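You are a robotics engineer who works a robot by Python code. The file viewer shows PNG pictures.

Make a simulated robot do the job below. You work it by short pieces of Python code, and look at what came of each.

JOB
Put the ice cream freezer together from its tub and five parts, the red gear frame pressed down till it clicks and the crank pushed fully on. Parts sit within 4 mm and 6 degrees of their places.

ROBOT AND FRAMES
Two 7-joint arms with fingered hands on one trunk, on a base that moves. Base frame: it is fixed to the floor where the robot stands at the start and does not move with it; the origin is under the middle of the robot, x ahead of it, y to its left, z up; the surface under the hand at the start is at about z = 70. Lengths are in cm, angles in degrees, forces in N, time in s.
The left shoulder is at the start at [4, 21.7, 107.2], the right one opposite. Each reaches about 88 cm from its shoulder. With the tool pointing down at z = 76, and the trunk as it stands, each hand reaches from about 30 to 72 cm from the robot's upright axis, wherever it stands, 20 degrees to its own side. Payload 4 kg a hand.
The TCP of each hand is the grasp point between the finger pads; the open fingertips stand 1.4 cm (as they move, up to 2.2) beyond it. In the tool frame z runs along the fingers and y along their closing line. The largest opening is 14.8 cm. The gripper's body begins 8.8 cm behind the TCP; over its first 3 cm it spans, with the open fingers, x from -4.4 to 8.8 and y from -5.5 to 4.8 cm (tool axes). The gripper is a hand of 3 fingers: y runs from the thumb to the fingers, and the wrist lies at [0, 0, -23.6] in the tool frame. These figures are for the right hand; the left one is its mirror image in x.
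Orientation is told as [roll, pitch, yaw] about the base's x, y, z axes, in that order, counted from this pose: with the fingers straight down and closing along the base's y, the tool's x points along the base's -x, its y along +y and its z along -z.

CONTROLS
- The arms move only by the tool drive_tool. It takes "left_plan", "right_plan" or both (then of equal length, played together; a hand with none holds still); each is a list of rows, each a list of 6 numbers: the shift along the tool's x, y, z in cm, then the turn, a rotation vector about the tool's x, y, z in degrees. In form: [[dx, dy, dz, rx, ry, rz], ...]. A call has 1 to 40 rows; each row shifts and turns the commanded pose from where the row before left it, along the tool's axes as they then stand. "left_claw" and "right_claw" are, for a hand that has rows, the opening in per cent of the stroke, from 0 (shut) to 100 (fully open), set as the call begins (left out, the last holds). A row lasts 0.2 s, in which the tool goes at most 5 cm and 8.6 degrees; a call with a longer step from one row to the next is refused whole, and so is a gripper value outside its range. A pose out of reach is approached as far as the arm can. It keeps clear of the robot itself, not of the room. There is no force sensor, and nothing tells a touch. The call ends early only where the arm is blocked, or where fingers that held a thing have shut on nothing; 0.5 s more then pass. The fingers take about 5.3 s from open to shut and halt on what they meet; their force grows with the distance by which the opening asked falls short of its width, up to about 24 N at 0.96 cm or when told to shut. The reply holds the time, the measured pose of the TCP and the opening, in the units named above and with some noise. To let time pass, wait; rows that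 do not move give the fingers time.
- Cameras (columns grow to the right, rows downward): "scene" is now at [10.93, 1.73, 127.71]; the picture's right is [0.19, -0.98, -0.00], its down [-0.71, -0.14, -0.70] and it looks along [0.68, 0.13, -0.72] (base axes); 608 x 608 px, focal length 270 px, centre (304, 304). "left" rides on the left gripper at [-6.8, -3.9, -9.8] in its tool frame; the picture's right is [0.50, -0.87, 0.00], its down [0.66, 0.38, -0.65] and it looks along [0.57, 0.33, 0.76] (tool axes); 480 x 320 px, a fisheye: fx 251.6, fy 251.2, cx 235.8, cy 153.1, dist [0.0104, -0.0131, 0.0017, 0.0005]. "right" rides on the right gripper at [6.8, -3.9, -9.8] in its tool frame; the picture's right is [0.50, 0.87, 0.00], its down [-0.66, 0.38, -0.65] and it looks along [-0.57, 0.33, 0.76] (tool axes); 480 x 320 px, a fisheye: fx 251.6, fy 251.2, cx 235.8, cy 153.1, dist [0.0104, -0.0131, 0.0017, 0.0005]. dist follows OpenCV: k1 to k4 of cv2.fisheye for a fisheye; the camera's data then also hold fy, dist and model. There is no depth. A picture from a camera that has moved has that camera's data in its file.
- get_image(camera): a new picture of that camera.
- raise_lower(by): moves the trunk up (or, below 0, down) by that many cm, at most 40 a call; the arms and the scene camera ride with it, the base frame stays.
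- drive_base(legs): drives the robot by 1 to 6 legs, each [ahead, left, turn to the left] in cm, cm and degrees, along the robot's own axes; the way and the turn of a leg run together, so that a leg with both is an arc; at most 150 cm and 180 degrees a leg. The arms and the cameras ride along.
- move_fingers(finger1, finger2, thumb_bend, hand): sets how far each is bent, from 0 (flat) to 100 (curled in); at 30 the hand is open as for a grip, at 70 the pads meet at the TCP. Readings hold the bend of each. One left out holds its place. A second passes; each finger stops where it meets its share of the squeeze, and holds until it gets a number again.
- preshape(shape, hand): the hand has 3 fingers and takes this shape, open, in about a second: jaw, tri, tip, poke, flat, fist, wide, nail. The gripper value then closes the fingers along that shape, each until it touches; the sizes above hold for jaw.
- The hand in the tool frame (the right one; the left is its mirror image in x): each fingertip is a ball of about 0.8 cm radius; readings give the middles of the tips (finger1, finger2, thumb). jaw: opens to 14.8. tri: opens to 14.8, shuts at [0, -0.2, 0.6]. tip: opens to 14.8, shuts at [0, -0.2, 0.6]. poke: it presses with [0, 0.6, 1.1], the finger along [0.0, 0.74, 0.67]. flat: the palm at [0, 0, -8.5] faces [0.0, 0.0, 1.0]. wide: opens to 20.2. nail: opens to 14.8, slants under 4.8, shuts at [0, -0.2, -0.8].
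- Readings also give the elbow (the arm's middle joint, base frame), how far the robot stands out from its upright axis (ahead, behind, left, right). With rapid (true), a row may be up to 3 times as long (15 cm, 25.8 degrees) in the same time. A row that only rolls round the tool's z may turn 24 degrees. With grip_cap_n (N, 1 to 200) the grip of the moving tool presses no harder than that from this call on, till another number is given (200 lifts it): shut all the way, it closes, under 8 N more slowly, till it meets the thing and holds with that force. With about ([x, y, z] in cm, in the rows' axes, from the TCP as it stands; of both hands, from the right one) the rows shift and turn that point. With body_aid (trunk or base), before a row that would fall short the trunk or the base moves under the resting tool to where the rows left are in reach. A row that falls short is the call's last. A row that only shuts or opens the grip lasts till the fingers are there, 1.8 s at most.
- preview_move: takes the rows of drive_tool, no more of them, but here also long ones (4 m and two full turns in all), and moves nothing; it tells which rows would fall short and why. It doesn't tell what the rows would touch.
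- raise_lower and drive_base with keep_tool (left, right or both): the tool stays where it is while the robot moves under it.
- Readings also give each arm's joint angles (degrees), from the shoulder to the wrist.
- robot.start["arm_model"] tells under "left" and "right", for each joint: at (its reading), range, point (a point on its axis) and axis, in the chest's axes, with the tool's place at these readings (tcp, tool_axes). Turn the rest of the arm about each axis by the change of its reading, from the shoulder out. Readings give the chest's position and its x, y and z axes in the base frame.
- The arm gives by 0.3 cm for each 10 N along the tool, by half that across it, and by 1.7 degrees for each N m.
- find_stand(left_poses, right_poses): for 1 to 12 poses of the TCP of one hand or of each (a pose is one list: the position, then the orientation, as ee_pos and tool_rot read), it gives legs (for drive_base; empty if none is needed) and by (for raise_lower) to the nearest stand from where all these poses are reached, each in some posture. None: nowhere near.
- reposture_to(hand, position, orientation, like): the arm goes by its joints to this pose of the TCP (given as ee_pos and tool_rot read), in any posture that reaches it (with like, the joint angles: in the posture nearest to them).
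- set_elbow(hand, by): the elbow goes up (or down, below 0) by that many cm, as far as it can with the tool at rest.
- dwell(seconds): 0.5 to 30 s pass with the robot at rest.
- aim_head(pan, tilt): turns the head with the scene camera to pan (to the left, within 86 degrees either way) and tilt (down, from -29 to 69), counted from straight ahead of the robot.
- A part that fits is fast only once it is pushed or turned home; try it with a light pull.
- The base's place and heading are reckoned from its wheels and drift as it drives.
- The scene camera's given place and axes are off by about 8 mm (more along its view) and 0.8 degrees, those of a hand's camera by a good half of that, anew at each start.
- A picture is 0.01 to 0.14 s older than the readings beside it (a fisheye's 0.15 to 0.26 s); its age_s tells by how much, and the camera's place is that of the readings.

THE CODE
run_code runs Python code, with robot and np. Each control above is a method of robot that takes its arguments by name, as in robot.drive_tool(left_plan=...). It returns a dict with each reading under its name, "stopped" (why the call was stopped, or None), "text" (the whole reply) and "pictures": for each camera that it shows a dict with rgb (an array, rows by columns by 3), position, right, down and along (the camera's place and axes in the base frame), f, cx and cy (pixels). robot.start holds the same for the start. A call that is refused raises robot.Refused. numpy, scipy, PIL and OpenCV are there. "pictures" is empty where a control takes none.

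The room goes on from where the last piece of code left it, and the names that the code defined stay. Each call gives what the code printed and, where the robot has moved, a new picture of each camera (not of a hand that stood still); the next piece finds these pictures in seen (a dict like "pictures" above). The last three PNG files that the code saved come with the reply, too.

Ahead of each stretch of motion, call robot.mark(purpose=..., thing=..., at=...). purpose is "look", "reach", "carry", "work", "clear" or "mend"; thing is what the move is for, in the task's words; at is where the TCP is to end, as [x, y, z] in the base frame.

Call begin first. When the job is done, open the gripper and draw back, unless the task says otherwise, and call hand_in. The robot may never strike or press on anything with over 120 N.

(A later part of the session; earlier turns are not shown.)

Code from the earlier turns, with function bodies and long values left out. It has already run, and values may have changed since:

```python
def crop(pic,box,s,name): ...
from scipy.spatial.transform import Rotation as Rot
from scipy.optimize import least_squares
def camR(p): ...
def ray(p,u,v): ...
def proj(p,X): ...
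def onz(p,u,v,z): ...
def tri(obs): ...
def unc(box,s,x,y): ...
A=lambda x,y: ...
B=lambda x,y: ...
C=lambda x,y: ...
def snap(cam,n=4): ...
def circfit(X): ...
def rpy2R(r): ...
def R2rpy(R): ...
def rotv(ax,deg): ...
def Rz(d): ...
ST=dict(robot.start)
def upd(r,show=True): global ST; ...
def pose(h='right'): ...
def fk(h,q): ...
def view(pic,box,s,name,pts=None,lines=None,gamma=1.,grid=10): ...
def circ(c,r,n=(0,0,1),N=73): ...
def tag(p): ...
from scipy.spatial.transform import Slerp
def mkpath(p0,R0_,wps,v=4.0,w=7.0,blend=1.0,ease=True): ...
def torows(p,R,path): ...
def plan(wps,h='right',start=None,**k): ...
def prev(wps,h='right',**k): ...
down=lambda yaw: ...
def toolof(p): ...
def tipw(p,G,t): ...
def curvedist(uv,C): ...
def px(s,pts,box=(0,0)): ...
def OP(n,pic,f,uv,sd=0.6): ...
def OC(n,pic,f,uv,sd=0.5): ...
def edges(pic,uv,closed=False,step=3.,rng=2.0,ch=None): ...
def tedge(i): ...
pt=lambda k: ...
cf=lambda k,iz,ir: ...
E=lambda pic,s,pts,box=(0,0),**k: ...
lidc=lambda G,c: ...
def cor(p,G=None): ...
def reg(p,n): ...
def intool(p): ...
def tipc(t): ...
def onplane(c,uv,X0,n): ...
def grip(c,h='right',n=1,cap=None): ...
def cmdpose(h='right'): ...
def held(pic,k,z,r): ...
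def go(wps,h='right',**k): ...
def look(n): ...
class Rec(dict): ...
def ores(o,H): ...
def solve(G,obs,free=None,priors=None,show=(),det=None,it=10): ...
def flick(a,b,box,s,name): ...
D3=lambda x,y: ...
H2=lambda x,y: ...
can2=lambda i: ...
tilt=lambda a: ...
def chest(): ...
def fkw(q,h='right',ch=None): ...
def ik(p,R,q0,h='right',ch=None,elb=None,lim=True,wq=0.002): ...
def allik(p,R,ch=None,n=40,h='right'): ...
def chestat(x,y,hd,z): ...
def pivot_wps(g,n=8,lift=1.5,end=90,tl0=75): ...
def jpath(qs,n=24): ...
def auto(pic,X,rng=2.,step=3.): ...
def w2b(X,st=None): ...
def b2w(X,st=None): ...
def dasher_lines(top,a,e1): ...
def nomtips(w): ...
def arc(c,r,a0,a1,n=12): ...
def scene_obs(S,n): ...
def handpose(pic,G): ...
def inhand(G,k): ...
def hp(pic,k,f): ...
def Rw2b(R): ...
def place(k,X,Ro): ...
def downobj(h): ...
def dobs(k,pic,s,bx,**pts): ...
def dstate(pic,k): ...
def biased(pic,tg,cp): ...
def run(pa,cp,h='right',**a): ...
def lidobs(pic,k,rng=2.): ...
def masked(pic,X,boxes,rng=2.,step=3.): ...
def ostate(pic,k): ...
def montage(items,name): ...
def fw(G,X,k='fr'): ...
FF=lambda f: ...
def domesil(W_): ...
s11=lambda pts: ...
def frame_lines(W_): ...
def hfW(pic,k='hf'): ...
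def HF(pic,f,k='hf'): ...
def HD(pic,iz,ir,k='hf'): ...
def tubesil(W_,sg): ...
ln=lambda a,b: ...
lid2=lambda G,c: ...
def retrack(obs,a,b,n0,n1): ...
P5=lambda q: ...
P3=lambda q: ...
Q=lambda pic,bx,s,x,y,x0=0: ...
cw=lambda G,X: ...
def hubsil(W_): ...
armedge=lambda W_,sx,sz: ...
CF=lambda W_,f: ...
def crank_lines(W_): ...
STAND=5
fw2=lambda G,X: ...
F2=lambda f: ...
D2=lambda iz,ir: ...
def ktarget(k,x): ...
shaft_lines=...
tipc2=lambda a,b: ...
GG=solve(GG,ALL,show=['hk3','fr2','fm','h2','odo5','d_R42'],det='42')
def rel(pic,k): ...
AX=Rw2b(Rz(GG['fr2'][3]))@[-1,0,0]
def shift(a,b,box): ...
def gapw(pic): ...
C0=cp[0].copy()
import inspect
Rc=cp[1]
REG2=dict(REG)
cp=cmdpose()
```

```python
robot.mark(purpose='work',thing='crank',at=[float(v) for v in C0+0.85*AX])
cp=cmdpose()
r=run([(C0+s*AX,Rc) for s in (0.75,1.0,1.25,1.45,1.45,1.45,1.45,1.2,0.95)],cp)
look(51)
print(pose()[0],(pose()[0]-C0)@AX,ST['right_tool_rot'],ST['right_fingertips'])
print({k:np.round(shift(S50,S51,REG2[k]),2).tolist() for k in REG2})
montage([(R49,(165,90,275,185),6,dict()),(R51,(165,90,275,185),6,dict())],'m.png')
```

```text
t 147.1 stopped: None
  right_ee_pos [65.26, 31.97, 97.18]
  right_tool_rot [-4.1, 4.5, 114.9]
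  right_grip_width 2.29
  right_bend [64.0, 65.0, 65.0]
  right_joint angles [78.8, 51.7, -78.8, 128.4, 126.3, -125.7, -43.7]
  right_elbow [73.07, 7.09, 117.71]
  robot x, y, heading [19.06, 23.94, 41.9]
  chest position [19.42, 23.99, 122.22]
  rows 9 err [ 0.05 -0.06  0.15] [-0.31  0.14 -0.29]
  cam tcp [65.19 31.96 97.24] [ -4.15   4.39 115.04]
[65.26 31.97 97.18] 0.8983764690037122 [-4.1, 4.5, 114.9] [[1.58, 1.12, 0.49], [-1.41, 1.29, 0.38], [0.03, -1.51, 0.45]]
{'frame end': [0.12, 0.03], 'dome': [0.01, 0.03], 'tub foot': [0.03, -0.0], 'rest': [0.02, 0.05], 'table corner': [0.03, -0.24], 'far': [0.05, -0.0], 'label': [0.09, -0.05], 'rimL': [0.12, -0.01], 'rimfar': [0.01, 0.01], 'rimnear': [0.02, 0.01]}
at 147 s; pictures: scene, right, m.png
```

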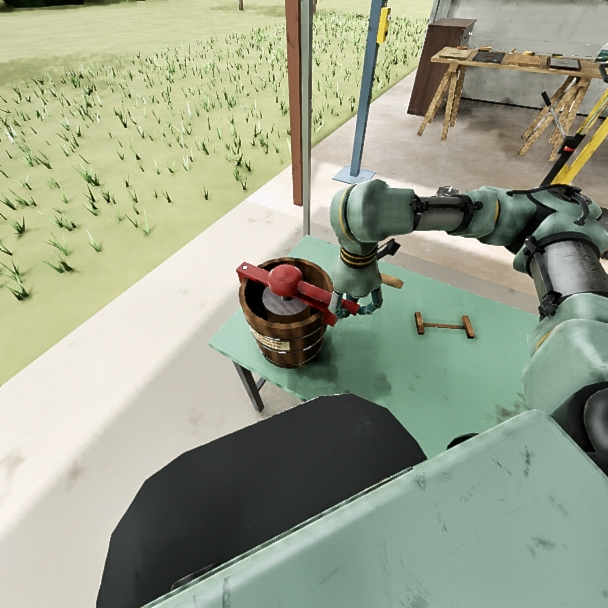

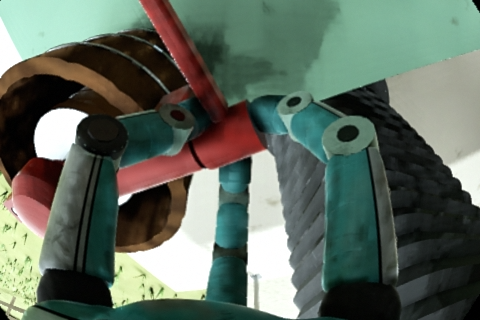

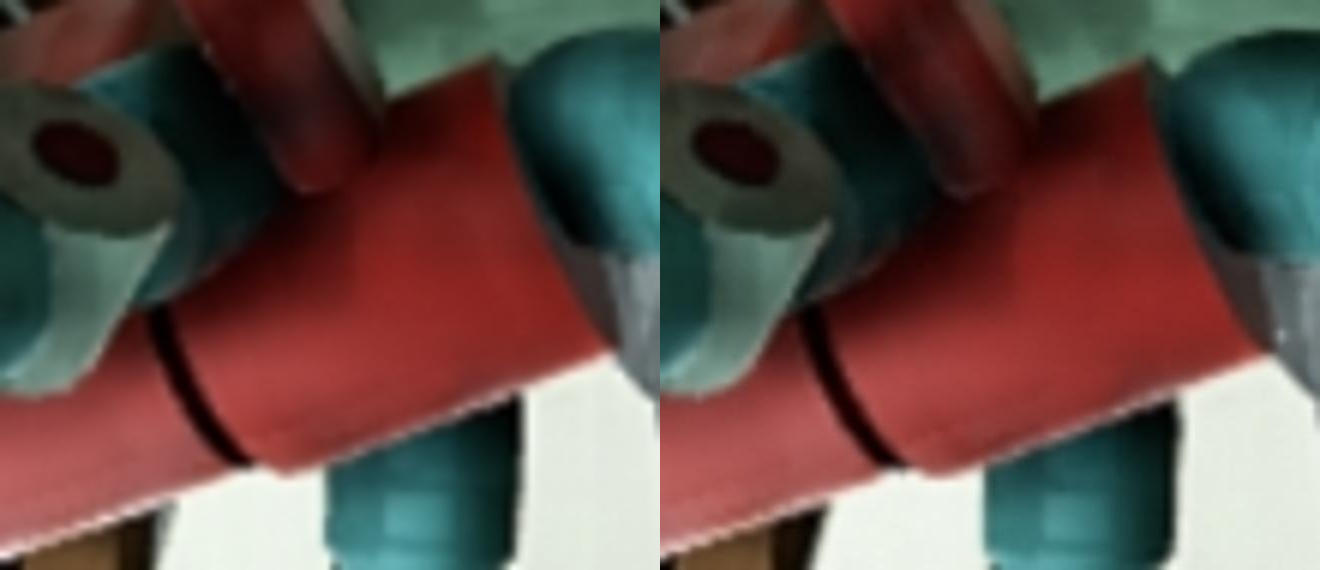

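```python
robot.mark(purpose='clear',thing='crank',at=[63.0,24.0,106.0])
grip(33)
look(52)
montage([(R51,(100,0,300,200),4,dict()),(R52,(100,0,300,200),4,dict())],'m.png')
montage([(S51,(290,250,420,350),6,dict()),(S52,(290,250,420,350),6,dict())],'m2.png')
```

```text
t 148.5 stopped: None
  right_ee_pos [65.42, 32.07, 97.04]
  right_tool_rot [-4.5, 4.7, 115.0]
  right_grip_width 4.96
  right_bend [57.0, 57.0, 57.0]
  right_joint angles [78.7, 51.7, -78.8, 128.6, 125.9, -125.8, -43.6]
  right_elbow [72.85, 6.68, 117.75]
  robot x, y, heading [19.06, 23.92, 41.9]
  chest position [19.47, 24.03, 122.22]
  tips [[2.82, 1.66, 0.55], [-2.87, 1.61, 0.53], [-0.05, -3.2, 0.61]]
  cam tcp [65.29 32.02 97.09] [ -4.5    4.58 115.05]
at 149 s; pictures: scene, right, m.png, m2.png
```

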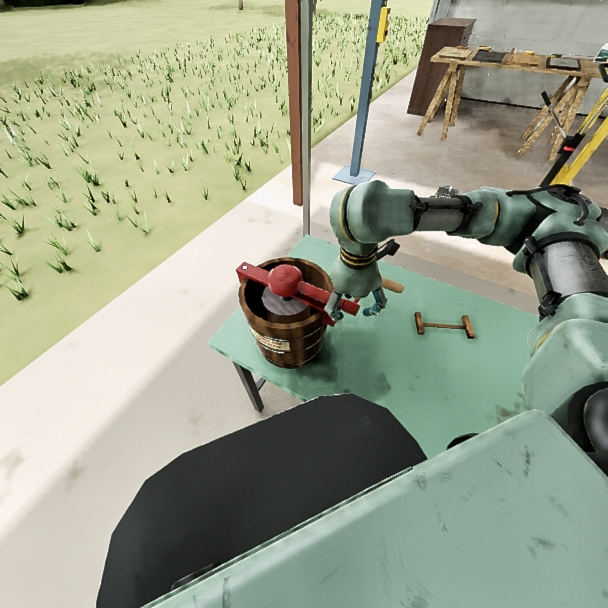

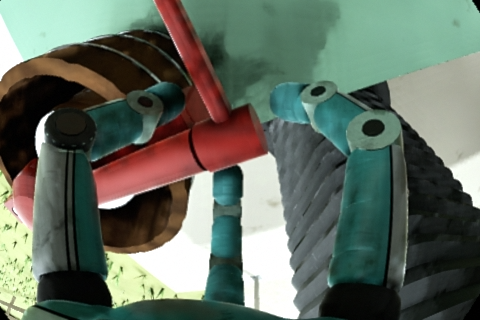

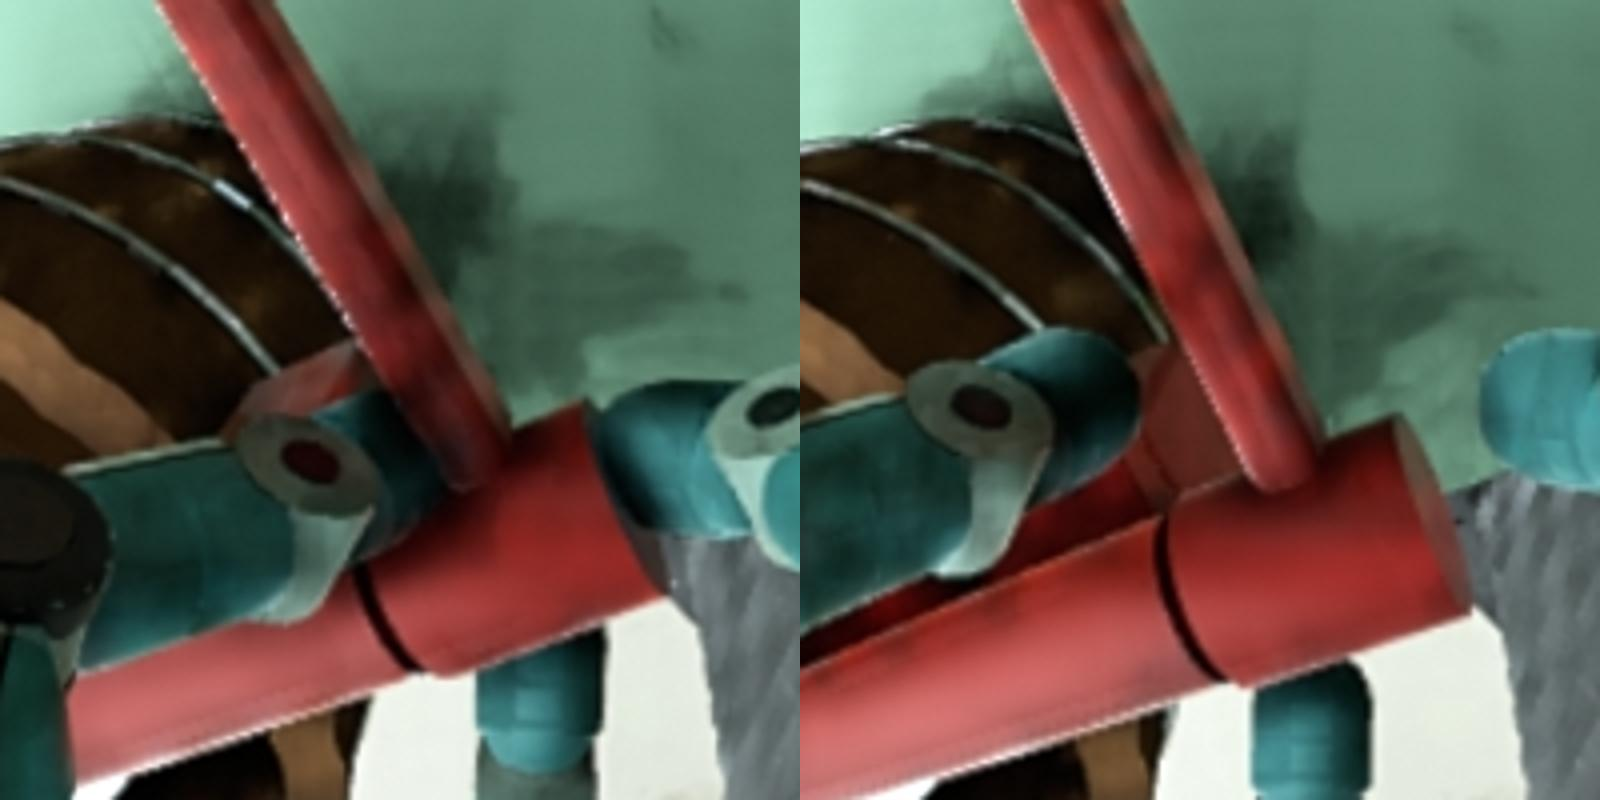

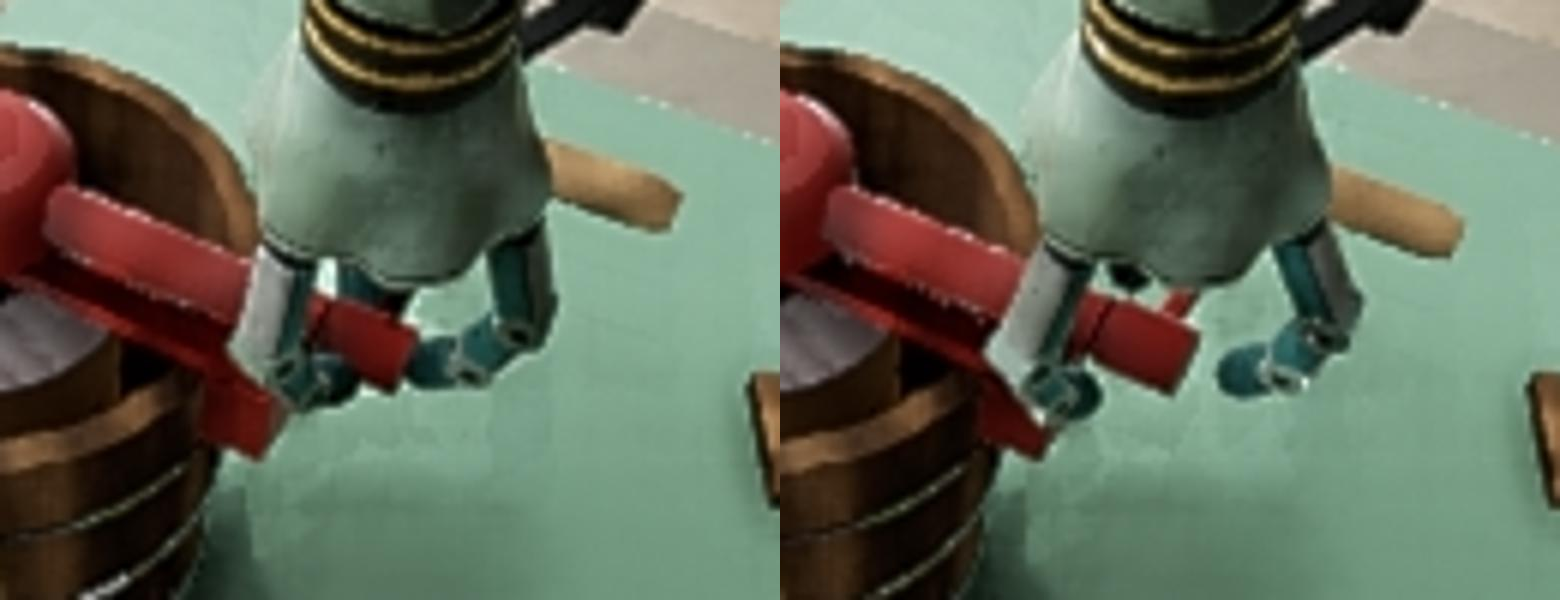

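```python
import types
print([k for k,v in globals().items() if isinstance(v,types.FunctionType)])
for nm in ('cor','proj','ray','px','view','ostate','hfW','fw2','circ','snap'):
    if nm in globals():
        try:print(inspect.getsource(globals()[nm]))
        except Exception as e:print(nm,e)
view(cor(R52),(90,0,290,210),6,'m.png',lines=shaft_lines()+crank_lines(hfW(R52,'hk3')))
```

```text
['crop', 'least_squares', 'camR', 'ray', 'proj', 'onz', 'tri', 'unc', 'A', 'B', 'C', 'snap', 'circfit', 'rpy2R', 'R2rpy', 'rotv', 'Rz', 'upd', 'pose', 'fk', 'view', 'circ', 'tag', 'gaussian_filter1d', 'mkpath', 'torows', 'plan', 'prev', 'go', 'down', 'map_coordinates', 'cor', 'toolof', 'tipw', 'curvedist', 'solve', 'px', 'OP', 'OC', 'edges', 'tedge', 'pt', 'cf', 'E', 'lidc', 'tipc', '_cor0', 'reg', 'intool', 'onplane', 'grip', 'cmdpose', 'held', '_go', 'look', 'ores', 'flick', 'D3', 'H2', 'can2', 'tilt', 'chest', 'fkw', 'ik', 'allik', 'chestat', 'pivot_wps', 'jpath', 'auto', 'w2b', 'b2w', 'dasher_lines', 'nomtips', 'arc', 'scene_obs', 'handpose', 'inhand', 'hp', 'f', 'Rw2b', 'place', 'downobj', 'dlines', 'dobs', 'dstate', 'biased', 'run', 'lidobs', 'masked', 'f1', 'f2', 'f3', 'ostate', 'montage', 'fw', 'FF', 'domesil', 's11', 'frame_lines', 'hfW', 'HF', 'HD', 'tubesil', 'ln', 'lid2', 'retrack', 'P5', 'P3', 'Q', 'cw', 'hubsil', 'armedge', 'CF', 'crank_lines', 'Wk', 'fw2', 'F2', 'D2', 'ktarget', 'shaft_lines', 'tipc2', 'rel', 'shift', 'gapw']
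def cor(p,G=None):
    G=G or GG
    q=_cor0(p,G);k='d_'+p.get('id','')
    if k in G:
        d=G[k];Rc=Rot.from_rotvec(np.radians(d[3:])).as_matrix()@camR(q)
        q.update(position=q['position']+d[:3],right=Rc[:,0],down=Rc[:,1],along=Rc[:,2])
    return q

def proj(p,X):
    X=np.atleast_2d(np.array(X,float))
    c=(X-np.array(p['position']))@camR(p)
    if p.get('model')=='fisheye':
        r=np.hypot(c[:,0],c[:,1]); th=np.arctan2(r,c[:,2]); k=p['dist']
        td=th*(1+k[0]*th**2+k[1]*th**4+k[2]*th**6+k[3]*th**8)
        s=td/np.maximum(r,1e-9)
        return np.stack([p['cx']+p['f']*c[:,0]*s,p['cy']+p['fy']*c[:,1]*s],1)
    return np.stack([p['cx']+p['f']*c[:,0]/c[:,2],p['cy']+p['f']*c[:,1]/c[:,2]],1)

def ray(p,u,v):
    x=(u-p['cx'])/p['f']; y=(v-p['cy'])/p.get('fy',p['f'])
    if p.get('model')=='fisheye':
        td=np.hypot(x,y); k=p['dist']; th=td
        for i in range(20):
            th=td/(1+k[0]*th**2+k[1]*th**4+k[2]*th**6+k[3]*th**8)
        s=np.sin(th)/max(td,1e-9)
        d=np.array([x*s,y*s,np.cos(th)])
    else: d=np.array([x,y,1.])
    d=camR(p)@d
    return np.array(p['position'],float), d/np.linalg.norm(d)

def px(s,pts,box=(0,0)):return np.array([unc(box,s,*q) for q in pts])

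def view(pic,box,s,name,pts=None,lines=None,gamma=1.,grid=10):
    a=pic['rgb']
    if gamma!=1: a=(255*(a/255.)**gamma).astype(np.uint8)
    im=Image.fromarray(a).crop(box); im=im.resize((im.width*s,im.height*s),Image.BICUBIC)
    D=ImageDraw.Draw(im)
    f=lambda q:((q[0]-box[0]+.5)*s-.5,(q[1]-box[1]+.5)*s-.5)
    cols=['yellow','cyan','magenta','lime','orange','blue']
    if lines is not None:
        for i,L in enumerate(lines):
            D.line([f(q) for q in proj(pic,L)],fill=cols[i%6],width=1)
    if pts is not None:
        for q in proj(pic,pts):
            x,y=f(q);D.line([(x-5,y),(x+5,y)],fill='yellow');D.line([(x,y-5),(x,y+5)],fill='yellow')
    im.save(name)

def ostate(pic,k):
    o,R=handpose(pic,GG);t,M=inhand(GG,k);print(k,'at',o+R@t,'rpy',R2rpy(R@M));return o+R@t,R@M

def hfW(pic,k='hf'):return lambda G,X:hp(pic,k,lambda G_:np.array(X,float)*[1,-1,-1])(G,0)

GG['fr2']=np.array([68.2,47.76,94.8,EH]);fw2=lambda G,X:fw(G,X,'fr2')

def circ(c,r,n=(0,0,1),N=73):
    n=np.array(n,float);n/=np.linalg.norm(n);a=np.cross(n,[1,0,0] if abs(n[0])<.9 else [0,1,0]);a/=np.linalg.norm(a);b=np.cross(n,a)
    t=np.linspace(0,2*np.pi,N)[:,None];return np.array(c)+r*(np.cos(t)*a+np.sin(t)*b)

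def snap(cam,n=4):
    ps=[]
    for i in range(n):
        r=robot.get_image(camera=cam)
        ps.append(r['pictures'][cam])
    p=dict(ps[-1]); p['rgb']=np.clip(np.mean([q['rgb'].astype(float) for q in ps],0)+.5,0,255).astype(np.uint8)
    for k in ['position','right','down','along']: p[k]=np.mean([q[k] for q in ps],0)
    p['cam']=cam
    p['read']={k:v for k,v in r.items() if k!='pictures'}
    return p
at 149 s; pictures: m.png
```

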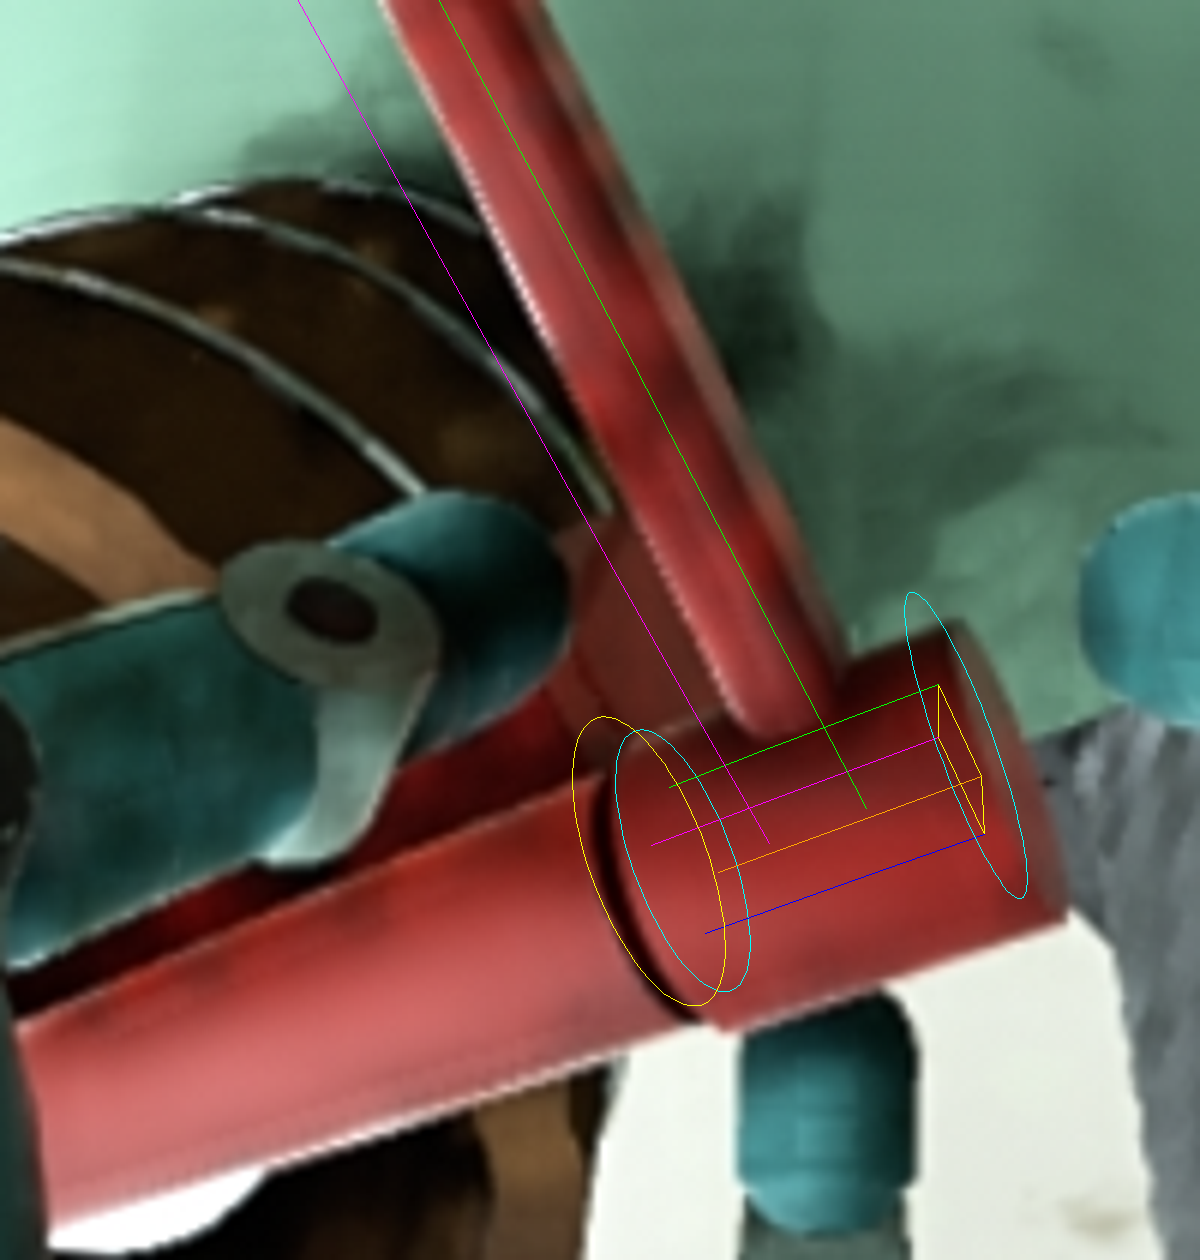

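```python
S52h=reg(tag(snap('scene',10)),'S52h');S52h['stand']=STAND;S52h['hand']=R52
view(cor(R51),(90,0,290,210),6,'m.png')
montage([(S51,(330,265,415,325),10,dict()),(S52h,(330,265,415,325),10,dict())],'m2.png')
```

```text
at 149 s; pictures: m.png, m2.png
```

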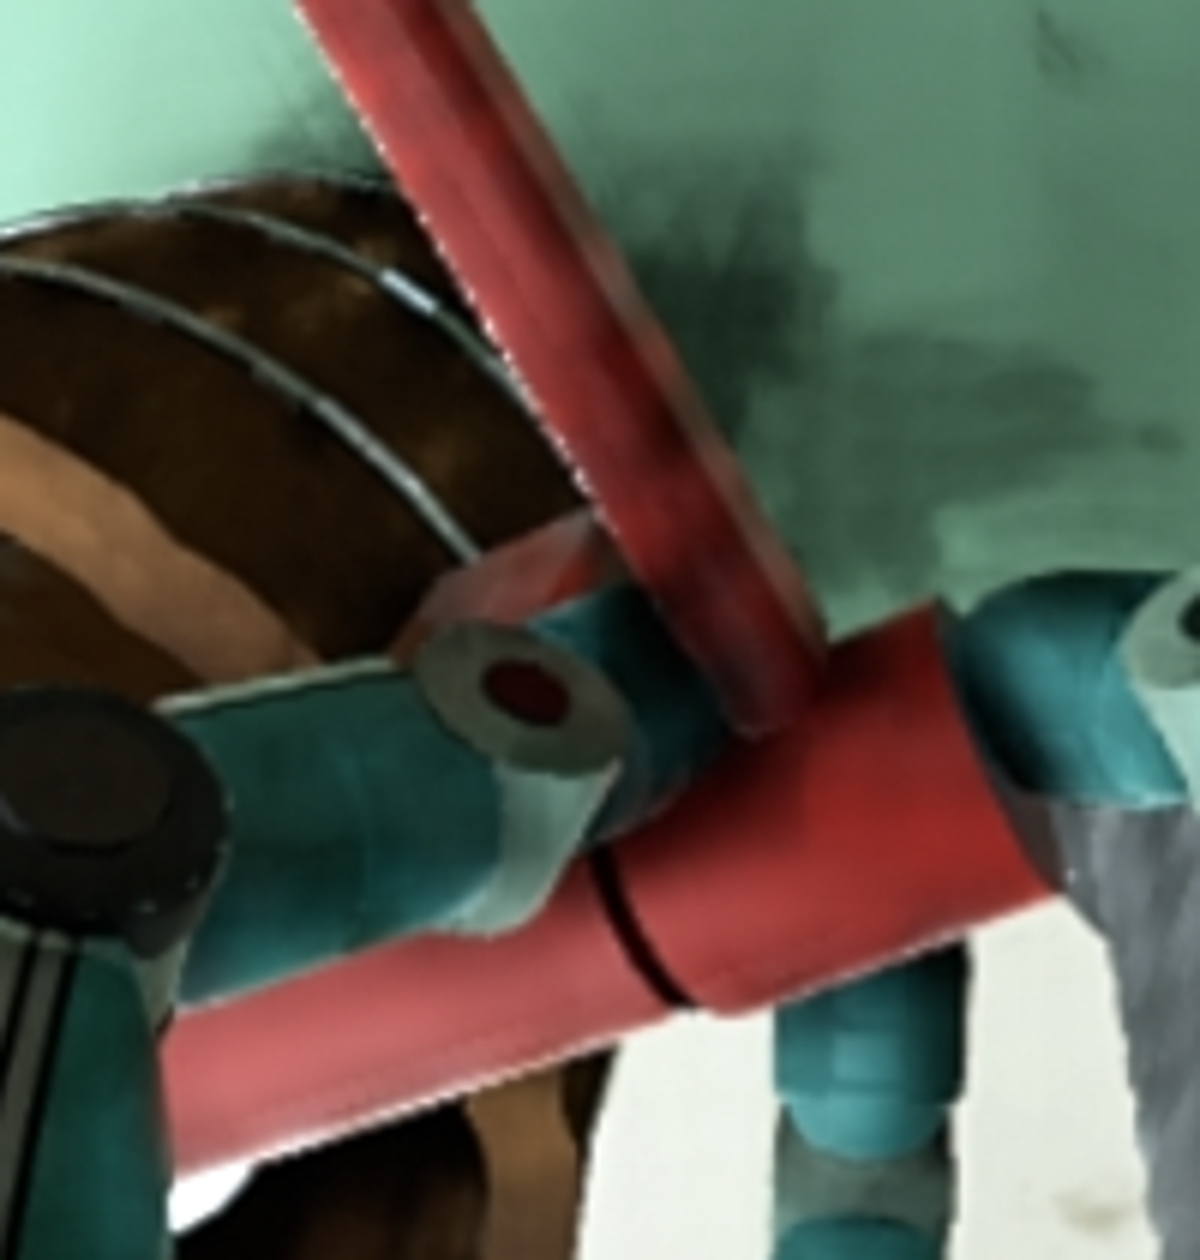

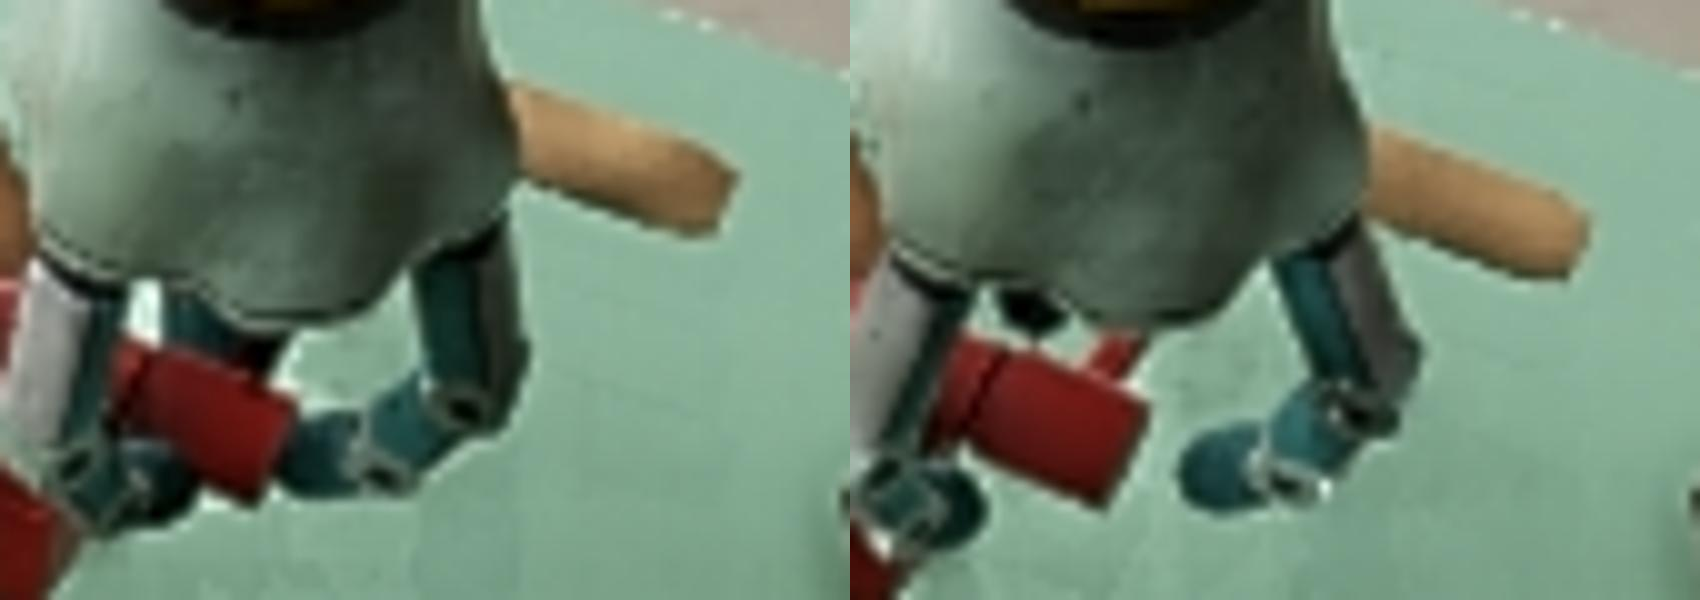

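```python
Fm=Rz(GG['fr2'][3])
def cylsil(c,P,Q,r,sg,n=15):
    X=np.linspace(P,Q,n);a=(Q-P)/np.linalg.norm(Q-P)
    v=c['position']-P;v=v-a*(v@a);D=np.linalg.norm(v);v/=D;nn=np.cross(a,v);s=r/D
    return X+r*(v*s+sg*nn*np.sqrt(1-s*s))
def sild(c,uv,P,Q,r):
    ds=[curvedist(uv,proj(c,cylsil(c,P,Q,r,sg))) for sg in (1,-1)]
    return min(ds,key=lambda d:np.abs(d).mean())
eh=lambda pic,p,**k:edges(pic,px(6,p,(90,0)),**k)
es=lambda pic,p,o=0:edges(pic,px(10,[(x-o,y) for x,y in p],(330,265)),step=1.5,rng=1.2)
D51=dict(h=cor(R51),s=cor(S51),
 arm=[eh(R51,[(305,20),(440,255),(585,500)]),eh(R51,[(485,20),(650,315),(815,610)])],
 hub=[eh(R51,[(750,1012),(1030,905)]),eh(R51,[(845,638),(925,602)])],
 back=[eh(R51,[(940,640),(968,740),(1020,860)])],
 front=[eh(R51,[(612,865),(645,935),(685,990)],rng=1.3)],
 tubeend=[eh(R51,[(592,875),(620,935),(665,998)],rng=1.3)],
 tube=[eh(R51,[(190,1172),(420,1098),(650,1020)])],
 handle=[es(S51,[(535,90),(680,138)]),es(S51,[(540,188),(665,233)])],
 hend=[es(S51,[(735,187),(720,225)])],
 shub=[es(S51,[(200,482),(245,500)])],sback=[es(S51,[(296,415),(262,495)])])
D52=dict(h=cor(R52),s=cor(S52h),
 arm=[eh(R52,[(388,20),(520,285),(715,680)]),eh(R52,[(552,20),(700,330),(840,635)])],
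 hub=[eh(R52,[(755,1028),(1050,928)]),eh(R52,[(865,655),(940,625)])],
 back=[eh(R52,[(930,660),(950,750),(990,845),(1035,908)]),eh(R52,[(975,640),(1015,715),(1050,805),(1068,885)])],
 front=[eh(R52,[(612,800),(625,875),(660,955),(695,1005)],rng=1.3)],
 tubeend=[eh(R52,[(590,810),(603,885),(635,955),(675,1010)],rng=1.3)],
 tube=[eh(R52,[(70,1222),(370,1125),(670,1030)]),eh(R52,[(40,1012),(300,897),(580,780)])],
 handle=[es(S52h,[(1385,130),(1545,188)],850),es(S52h,[(1385,222),(1505,272)],850)],
 hend=[es(S52h,[(1588,228),(1572,268)],850)],
 shub=[es(S52h,[(1000,460),(1090,500)],850),es(S52h,[(1035,355),(1075,372)],850)],sback=[es(S52h,[(1147,415),(1112,495)],850)])
X0=np.array([65.2,31.6,96.75])
def kres(D,pose_,tp,sh,det=False):
    R=Fm@Rot.from_rotvec(np.radians(pose_[3:])).as_matrix();o=X0+Fm@pose_[:3]
    W=lambda X:o+np.array(X,float)@R.T
    ra,xa,rh,L,Lh,rhub,xf,xb,du,dv,rt=sh;h,s=D['h'],D['s'];off=np.array([du,dv]);out={}
    Rt=Fm@Rot.from_rotvec(np.radians([0,tp[3],tp[4]])).as_matrix();ot=X0+Fm@tp[:3];T=lambda X:ot+np.array(X,float)@Rt.T
    out['arm']=[sild(h,u,W([xa,0,0]),W([xa,12,0]),ra) for u in D['arm']]
    out['hub']=[sild(h,u,W([-3,0,0]),W([3,0,0]),rhub) for u in D['hub']]
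    out['back']=[curvedist(u,proj(h,W(circ([xb,0,0],rhub,[1,0,0])))) for u in D['back']]
    out['front']=[curvedist(u,proj(h,W(circ([-xf,0,0],rhub,[1,0,0])))) for u in D['front']]
    out['tubeend']=[curvedist(u,proj(h,T(circ([0,0,0],rt,[1,0,0])))) for u in D['tubeend']]
    out['tube']=[sild(h,u,T([-13,0,0]),T([1,0,0]),rt) for u in D['tube']]
    out['handle']=[sild(s,u+off,W([0,L,0]),W([9,L,0]),rh) for u in D['handle']]
    out['hend']=[curvedist(u+off,proj(s,W(circ([Lh,L,0],rh*.7,[1,0,0])))) for u in D['hend']]
    out['shub']=[sild(s,u+off,W([-3,0,0]),W([3,0,0]),rhub) for u in D['shub']]
    out['sback']=[curvedist(u+off,proj(s,W(circ([xb,0,0],rhub,[1,0,0])))) for u in D['sback']]
    if det:
        print({k:[round(float(np.sqrt((d**2).mean())),2) for d in v] for k,v in out.items()})
        print(' crank rot in frame axes',pose_[3:],' rel to tube',np.degrees(Rot.from_matrix(Rt.T@R).as_rotvec()),' mouth rel tube end',Rt.T@(W([-xf,0,0])-ot),'tube',tp)
    return np.concatenate([d*min(1,np.sqrt(8/len(d)))/0.4 for v in out.values() for d in v])
sh0=np.array([.5,0,1.15,11.61,7.88,1.33,1.61,1.34,0,0,1.19]);shs=np.array([.2,.3,.3,.15,.2,.02,.05,.05,1,1,.02])
tp0=np.array([-1.85,0,0,0,0])
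def allres(x,det=False):
    sh=x[22:]
    return np.r_[kres(D51,x[:6],x[12:17],sh,det),kres(D52,x[6:12],x[17:22],sh,det),(sh-sh0)/shs,x[15:17]/.5,x[20:22]/.5]
so=least_squares(allres,np.r_[np.zeros(12),tp0,tp0,sh0],loss='soft_l1',diff_step=None,x_scale=1,jac='3-point');allres(so.x,True)
sd=np.sqrt(np.diag(np.linalg.inv(so.jac.T@so.jac)));print(so.x[22:],'\n',sd[:12])
```

```text
Traceback (most recent call last):
  File "code89", line 56, in <module>
    so=least_squares(allres,np.r_[np.zeros(12),tp0,tp0,sh0],loss='soft_l1',diff_step=None,x_scale=1,jac='3-point');allres(so.x,True)
  File "code89", line 55, in allres
    return np.r_[kres(D51,x[:6],x[12:17],sh,det),kres(D52,x[6:12],x[17:22],sh,det),(sh-sh0)/shs,x[15:17]/.5,x[20:22]/.5]
                                                 ~~~~^^^^^^^^^^^^^^^^^^^^^^^^^^^^^
  File "code89", line 39, in kres
    out['back']=[curvedist(u,proj(h,W(circ([xb,0,0],rhub,[1,0,0])))) for u in D['back']]
                 ~~~~~~~~~^^^^^^^^^^^^^^^^^^^^^^^^^^^^^^^^^^^^^^^^^^
  File "code10", line 32, in curvedist
    t=np.clip(((uv[:,None]-a)*b).sum(2)/L,0,1);d=uv[:,None]-(a+t[...,None]*b)
                ~~~~~~~~~~^~
ValueError: operands could not be broadcast together with shapes (0,1) (72,2)
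at 149 s; pictures: none, as the robot has not moved
```

```python
for D in (D51,D52):
    for k in D:
        if k not in 'hs' or len(k)>2: D[k]=[u for u in D[k] if len(u)]
so=least_squares(allres,np.r_[np.zeros(12),tp0,tp0,sh0],loss='soft_l1',jac='3-point',max_nfev=40);allres(so.x,True)
sd=np.sqrt(np.diag(np.linalg.inv(so.jac.T@so.jac)));print(so.x[22:],'\n',sd[:12])
```

```text
{'arm': [0.63, 0.21], 'hub': [0.64, 0.27], 'back': [0.2], 'front': [0.12], 'tubeend': [0.09], 'tube': [0.84], 'handle': [0.25, 0.12], 'hend': [0.05], 'shub': [0.07], 'sback': [0.22]}
 crank rot in frame axes [-1.58  0.93  2.7 ]  rel to tube [-1.58  1.23  3.27]  mouth rel tube end [-0.2  -0.64 -0.89] tube [-1.38  0.33  1.14 -0.3  -0.57]
{'arm': [0.68, 0.23], 'hub': [0.46, 0.06], 'back': [0.15], 'front': [0.1], 'tubeend': [0.12], 'tube': [0.45, 0.18], 'handle': [0.09, 0.09], 'hend': [0.09], 'shub': [0.12, 0.32], 'sback': [0.25]}
 crank rot in frame axes [-6.4   0.3   0.06]  rel to tube [-6.4   0.74  0.32]  mouth rel tube end [0.4  0.1  0.29] tube [-2.03 -0.36 -0.11 -0.46 -0.24]
[ 0.55 -0.01  1.07 11.75  7.89  1.31  1.62  1.35  0.24 -0.71  1.19] 
 [0.05 0.07 0.13 0.82 0.65 0.28 0.05 0.07 0.13 0.78 0.59 0.24]
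at 149 s; pictures: none, as the robot has not moved
```

```python
dat={48:([80.2,51.9,-80.5,128.4,126.1,-124.6,-44.1],[19.41,23.79,122.12],1.15),49:([80.4,51.1,-80.7,127.6,126.3,-124.7,-44.1],[19.39,23.79,122.12],1.55),
50:([80.0,52.4,-80.3,129.3,125.5,-124.1,-44.2],[19.46,24.04,122.19],.5),51:([78.8,51.7,-78.8,128.4,126.3,-125.7,-43.7],[19.42,23.99,122.22],.95),52:([78.7,51.7,-78.8,128.6,125.9,-125.8,-43.6],[19.47,24.03,122.22],.95)}
c0,Rc0=chest();print(Rc0)
for n,(q,c,s) in dat.items():
    dR=camR(globals()['S%d'%n])@camR(S52).T
    p,R,_=fkw(q,ch=(np.array(c),dR@Rc0));pt_,Rt=toolof(globals()['R%d'%n])
    print(n,'chest rot',np.degrees(Rot.from_matrix(dR).as_rotvec()),'cam shift',globals()['S%d'%n]['position']-S52['position'],'fk-cmd',p-(C0+s*AX),'meas-cmd',pt_-(C0+s*AX),'rot meas-fk',np.degrees(Rot.from_matrix(Rt@R.T).as_rotvec()))
for n in range(42,48):print(n,globals()['S%d'%n]['position']-S52['position'])
print({k:v for k,v in ST.items() if k not in('pictures','text')})
```

```text
[[ 0.74 -0.67  0.  ]
 [ 0.67  0.74  0.  ]
 [-0.    0.    1.  ]]
48 chest rot [ 0.13 -0.02 -0.02] cam shift [-0.05 -0.33 -0.01] fk-cmd [-0.15 -0.82  0.17] meas-cmd [ 0.04 -0.66  0.06] rot meas-fk [-0.1   0.02 -0.12]
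49 chest rot [ 0.13 -0.03 -0.  ] cam shift [-0.07 -0.31 -0.02] fk-cmd [-0.25 -0.75  0.17] meas-cmd [-0.14 -0.7   0.08] rot meas-fk [-0.06  0.22 -0.06]
50 chest rot [-0. -0. -0.] cam shift [-0.01  0.01 -0.03] fk-cmd [-0.16 -0.15  0.21] meas-cmd [0.08 0.1  0.08] rot meas-fk [-0.05  0.07  0.15]
51 chest rot [ 0.03 -0.03  0.04] cam shift [-0.07 -0.04  0.01] fk-cmd [-0.14 -0.26  0.2 ] meas-cmd [-0.03 -0.07  0.21] rot meas-fk [0.02 0.07 0.06]
52 chest rot [ 0.  0. -0.] cam shift [0. 0. 0.] fk-cmd [-0.04 -0.24  0.13] meas-cmd [ 0.07 -0.01  0.06] rot meas-fk [-0.09  0.02  0.03]
42 [ 0.   -0.03 -0.03]
43 [ 0.   -0.05 -0.03]
44 [-0.03 -0.19 -0.02]
45 [-0.03 -0.29 -0.02]
46 [ 0.02  0.03 -0.03]
47 [-0.01 -0.05 -0.03]
{'stopped': None, 't': 148.5, 'left_ee_pos': [21.23, 87.63, 121.49], 'left_tool_rot': [0.0, 0.2, 41.8], 'left_grip_width': 14.77, 'left_shape': 'jaw', 'left_bend': [30.0, 30.0, 30.0], 'left_fingertips': [[-7.06, 4.13, 0.54], [7.11, 4.02, 0.62], [0.03, -8.17, 0.49]], 'left_joint angles': [114.1, -7.0, 80.9, 84.1, -66.0, -130.3, 55.3], 'left_elbow': [33.47, 63.92, 137.38], 'right_ee_pos': [65.42, 32.07, 97.04], 'right_tool_rot': [-4.5, 4.7, 115.0], 'right_grip_width': 4.96, 'right_shape': 'jaw', 'right_bend': [57.0, 57.0, 57.0], 'right_fingertips': [[2.82, 1.66, 0.55], [-2.87, 1.61, 0.53], [-0.05, -3.2, 0.61]], 'right_joint angles': [78.7, 51.7, -78.8, 128.6, 125.9, -125.8, -43.6], 'right_elbow': [72.85, 6.68, 117.75], 'trunk travel left (down, up)': [-39.1, 11.5], 'robot x, y, heading': [19.06, 23.92, 41.9], 'stands out': [53.5, 27.6, 52.2, 55.4], 'chest position': [19.47, 24.03, 122.22], 'chest axes': [[0.7443, 0.6679, -0.0022], [-0.6679, 0.7443, 0.0002], [0.0017, 0.0013, 1.0]], 'head pan, tilt': [-21.9, 52.0], 'arm_model': {'left': {'at': [113.94, -7.0, 80.53, 84.19, -65.63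, -130.62, 55.31], 'range': [[-66.0, 170.0], [-23.0, 147.0], [-147.0, 147.0], [2.0, 144.0], [-164.0, 164.0], [-164.0, 164.0], [-172.0, 172.0]], 'point': [[3.75, 14.6, -0.05], [3.75, 21.62, -0.05], [13.68, 20.28, 4.38], [36.98, 20.1, 15.33], [40.87, 27.99, 18.61], [43.4, 46.15, 23.13], [43.42, 46.16, 17.63]], 'axis': [[0.0, -1.0, -0.0004], [-0.4079, -0.0003, 0.913], [-0.9062, 0.122, -0.4048], [-0.4206, -0.1636, 0.8924], [-0.1342, -0.9616, -0.2395], [0.4904, -0.7133, 0.5007], [-0.0029, -0.0012, 1.0]], 'slides': [False, False, False, False, False, False, False], 'tcp': [43.47, 46.18, -0.43], 'tool_axes': [[-1.0, 0.0015, -0.0029], [0.0015, 1.0, 0.0012], [0.0029, 0.0012, -1.0]]}, 'right': {'at': [112.55, 12.85, -85.65, 90.02, -110.18, 122.6, 127.52], 'range': [[-66.0, 170.0], [-23.0, 147.0], [-147.0, 147.0], [2.0, 144.0], [-164.0, 164.0], [-164.0, 164.0], [-172.0, 172.0]], 'point': [[3.75, -14.68, -0.07], [3.75, -21.7, -0.07], [13.61, -24.13, 4.05], [37.13, -26.9, 14.13], [41.39, -18.93, 16.65], [44.7, -0.57, 19.59], [44.71, -0.56, 14.09]], 'axis': [[0.0, -1.0, -0.0004], [0.3857, 0.0003, -0.9226], [0.8995, -0.2225, 0.3759], [-0.4001, -0.0744, 0.9134], [0.175, 0.9722, 0.1558], [-0.5241, 0.6891, -0.5005], [0.0027, 0.0016, -1.0]], 'slides': [False, False, False, False, False, False, False], 'tcp': [44.76, -0.53, -3.98], 'tool_axes': [[-1.0, 0.0029, -0.0027], [0.0029, 1.0, 0.0016], [0.0027, 0.0016, -1.0]]}}, "right joints allow a turn about the tool's z of": [230.0, -150.0]}
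at 149 s; pictures: none, as the robot has not moved
```

```python
np.set_printoptions(precision=3,suppress=True)
Hw=X0+Fm@so.x[6:9];HB=w2b(Hw);print('hub',Hw,HB,'AX',AX)
o,R=toolof(R50);print('from hand R50',o+R@GG['hk3'][:3]);o,R=toolof(R47);q=o+R@GG['hk3'][:3];print('R47 line',q+AX*((HB-q)@AX))
o,R=toolof(R43);q=o+R@GG['hk3'][:3];print('R43 line',q+AX*((HB-q)@AX))
UP=np.array([0,0,1.]);LAT=np.cross(AX,UP)
def endon(a):
    y=LAT*np.cos(np.radians(a))-UP*np.sin(np.radians(a));return np.array([np.cross(y,AX),y,AX]).T
HB[2]=96.78
RG=endon(6.4);print(R2rpy(RG),R2rpy(endon(90)))
cp=cmdpose();sl=Slerp([0,1],Rot.from_matrix([cp[1],RG]));Ri=lambda t:sl(t).as_matrix()
PG=HB-0.5*AX
W=[(cp[0]+3.2*UP-1.0*AX,Ri(.1)),(HB+3.0*UP-5*AX,Ri(.5)),(PG-3.8*AX,RG)]
pa=mkpath(*cp,W);print(len(pa))
def segd(P,a,b):
    t=np.clip((P-a)@(b-a)/((b-a)@(b-a)),0,1);return np.linalg.norm(P-a-t[:,None]*(b-a),axis=1)
def fpts(r):
    out=[]
    for d in ([.866,.5],[-.866,.5],[0,-1]):
        K=np.array([[d[0]*a,d[1]*a,z] for a,z in[(r,.6),(r+1.6,-1.2),(r+2.9,-4),(3.6,-10)]])
        for i in range(3):out+=list(np.linspace(K[i],K[i+1],6))
    return np.array(out)
ya=RG[:,1]
obst=[(HB+12*AX,HB-1.0*AX,1.35),(HB,HB+11.7*ya,.55),(HB+11.7*ya,HB+11.7*ya-7.5*AX,1.1)]
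for p,R in [cp]+pa:
    P=p+fpts(3.4)@R.T;print(p,[round(segd(P,a,b).min()-r-.9,1) for a,b,r in obst])
r=prev(W+[(PG,RG),(PG-3.5*AX,RG),(PG-3.5*AX,endon(90)),(PG+.5*AX,endon(90))],start=cp,blend=0)
```

```text
hub [64.944 31.666 96.921] [64.939 31.827 96.921] AX [0.18  0.984 0.   ]
from hand R50 [65.163 31.71  96.734]
R47 line [65.136 31.791 96.714]
R43 line [65.177 31.784 96.784]
[-90.    83.6  169.63] [-90.     0.   169.63]
22
[65.279 31.966 97.031] [np.float64(0.1), np.float64(0.7), np.float64(6.6)]
[65.236 31.732 97.792] [np.float64(0.4), np.float64(0.9), np.float64(7.0)]
[65.148 31.263 99.237] [np.float64(0.7), np.float64(1.6), np.float64(7.7)]
[ 65.044  30.787 100.065] [np.float64(1.0), np.float64(1.8), np.float64(8.4)]
[ 64.922  30.304 100.153] [np.float64(0.9), np.float64(1.8), np.float64(8.7)]
[ 64.796  29.819 100.102] [np.float64(0.8), np.float64(1.9), np.float64(8.4)]
[ 64.67   29.334 100.048] [np.float64(0.8), np.float64(2.1), np.float64(8.2)]
[64.543 28.849 99.995] [np.float64(0.9), np.float64(2.4), np.float64(8.0)]
[64.417 28.364 99.941] [np.float64(1.2), np.float64(2.8), np.float64(7.9)]
[64.291 27.879 99.887] [np.float64(1.5), np.float64(3.2), np.float64(7.8)]
[64.167 27.4   99.831] [np.float64(1.9), np.float64(3.4), np.float64(7.8)]
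[64.072 27.041 99.724] [np.float64(2.2), np.float64(3.6), np.float64(7.7)]
[64.052 26.981 99.491] [np.float64(2.3), np.float64(3.5), np.float64(7.6)]
[64.063 27.04  99.209] [np.float64(2.2), np.float64(3.4), np.float64(7.6)]
[64.075 27.106 98.923] [np.float64(2.1), np.float64(3.2), np.float64(7.6)]
[64.087 27.171 98.637] [np.float64(1.9), np.float64(3.2), np.float64(7.6)]
[64.099 27.237 98.351] [np.float64(1.8), np.float64(3.1), np.float64(7.6)]
[64.111 27.302 98.066] [np.float64(1.8), np.float64(3.1), np.float64(7.7)]
[64.123 27.368 97.78 ] [np.float64(1.8), np.float64(3.1), np.float64(7.8)]
[64.135 27.433 97.494] [np.float64(1.8), np.float64(3.2), np.float64(7.9)]
[64.147 27.499 97.209] [np.float64(1.9), np.float64(3.3), np.float64(8.0)]
[64.159 27.565 96.923] [np.float64(2.0), np.float64(3.3), np.float64(8.1)]
[64.165 27.597 96.78 ] [np.float64(2.1), np.float64(3.3), np.float64(8.1)]
37 rows: right hand would fall short: row 5, 6, 7, 8, 9, 10, 11, 12, 13, 14, 15, 16, 17, 18, 19, 20, 21, 22, 24 (row 5: joint 4 at its end (1 is at the shoulder); short by 0.5 cm and 7.0 degrees; another posture of the arm reaches the last pose; with body_aid the robot looks for a place from which the rows are in reach)
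right fingertips at the last pose, as now bent (base frame): [[67.7, 31.9, 95.2], [62.2, 32.9, 95.2], [65.0, 32.4, 100.0]]
at 149 s; pictures: scene
```

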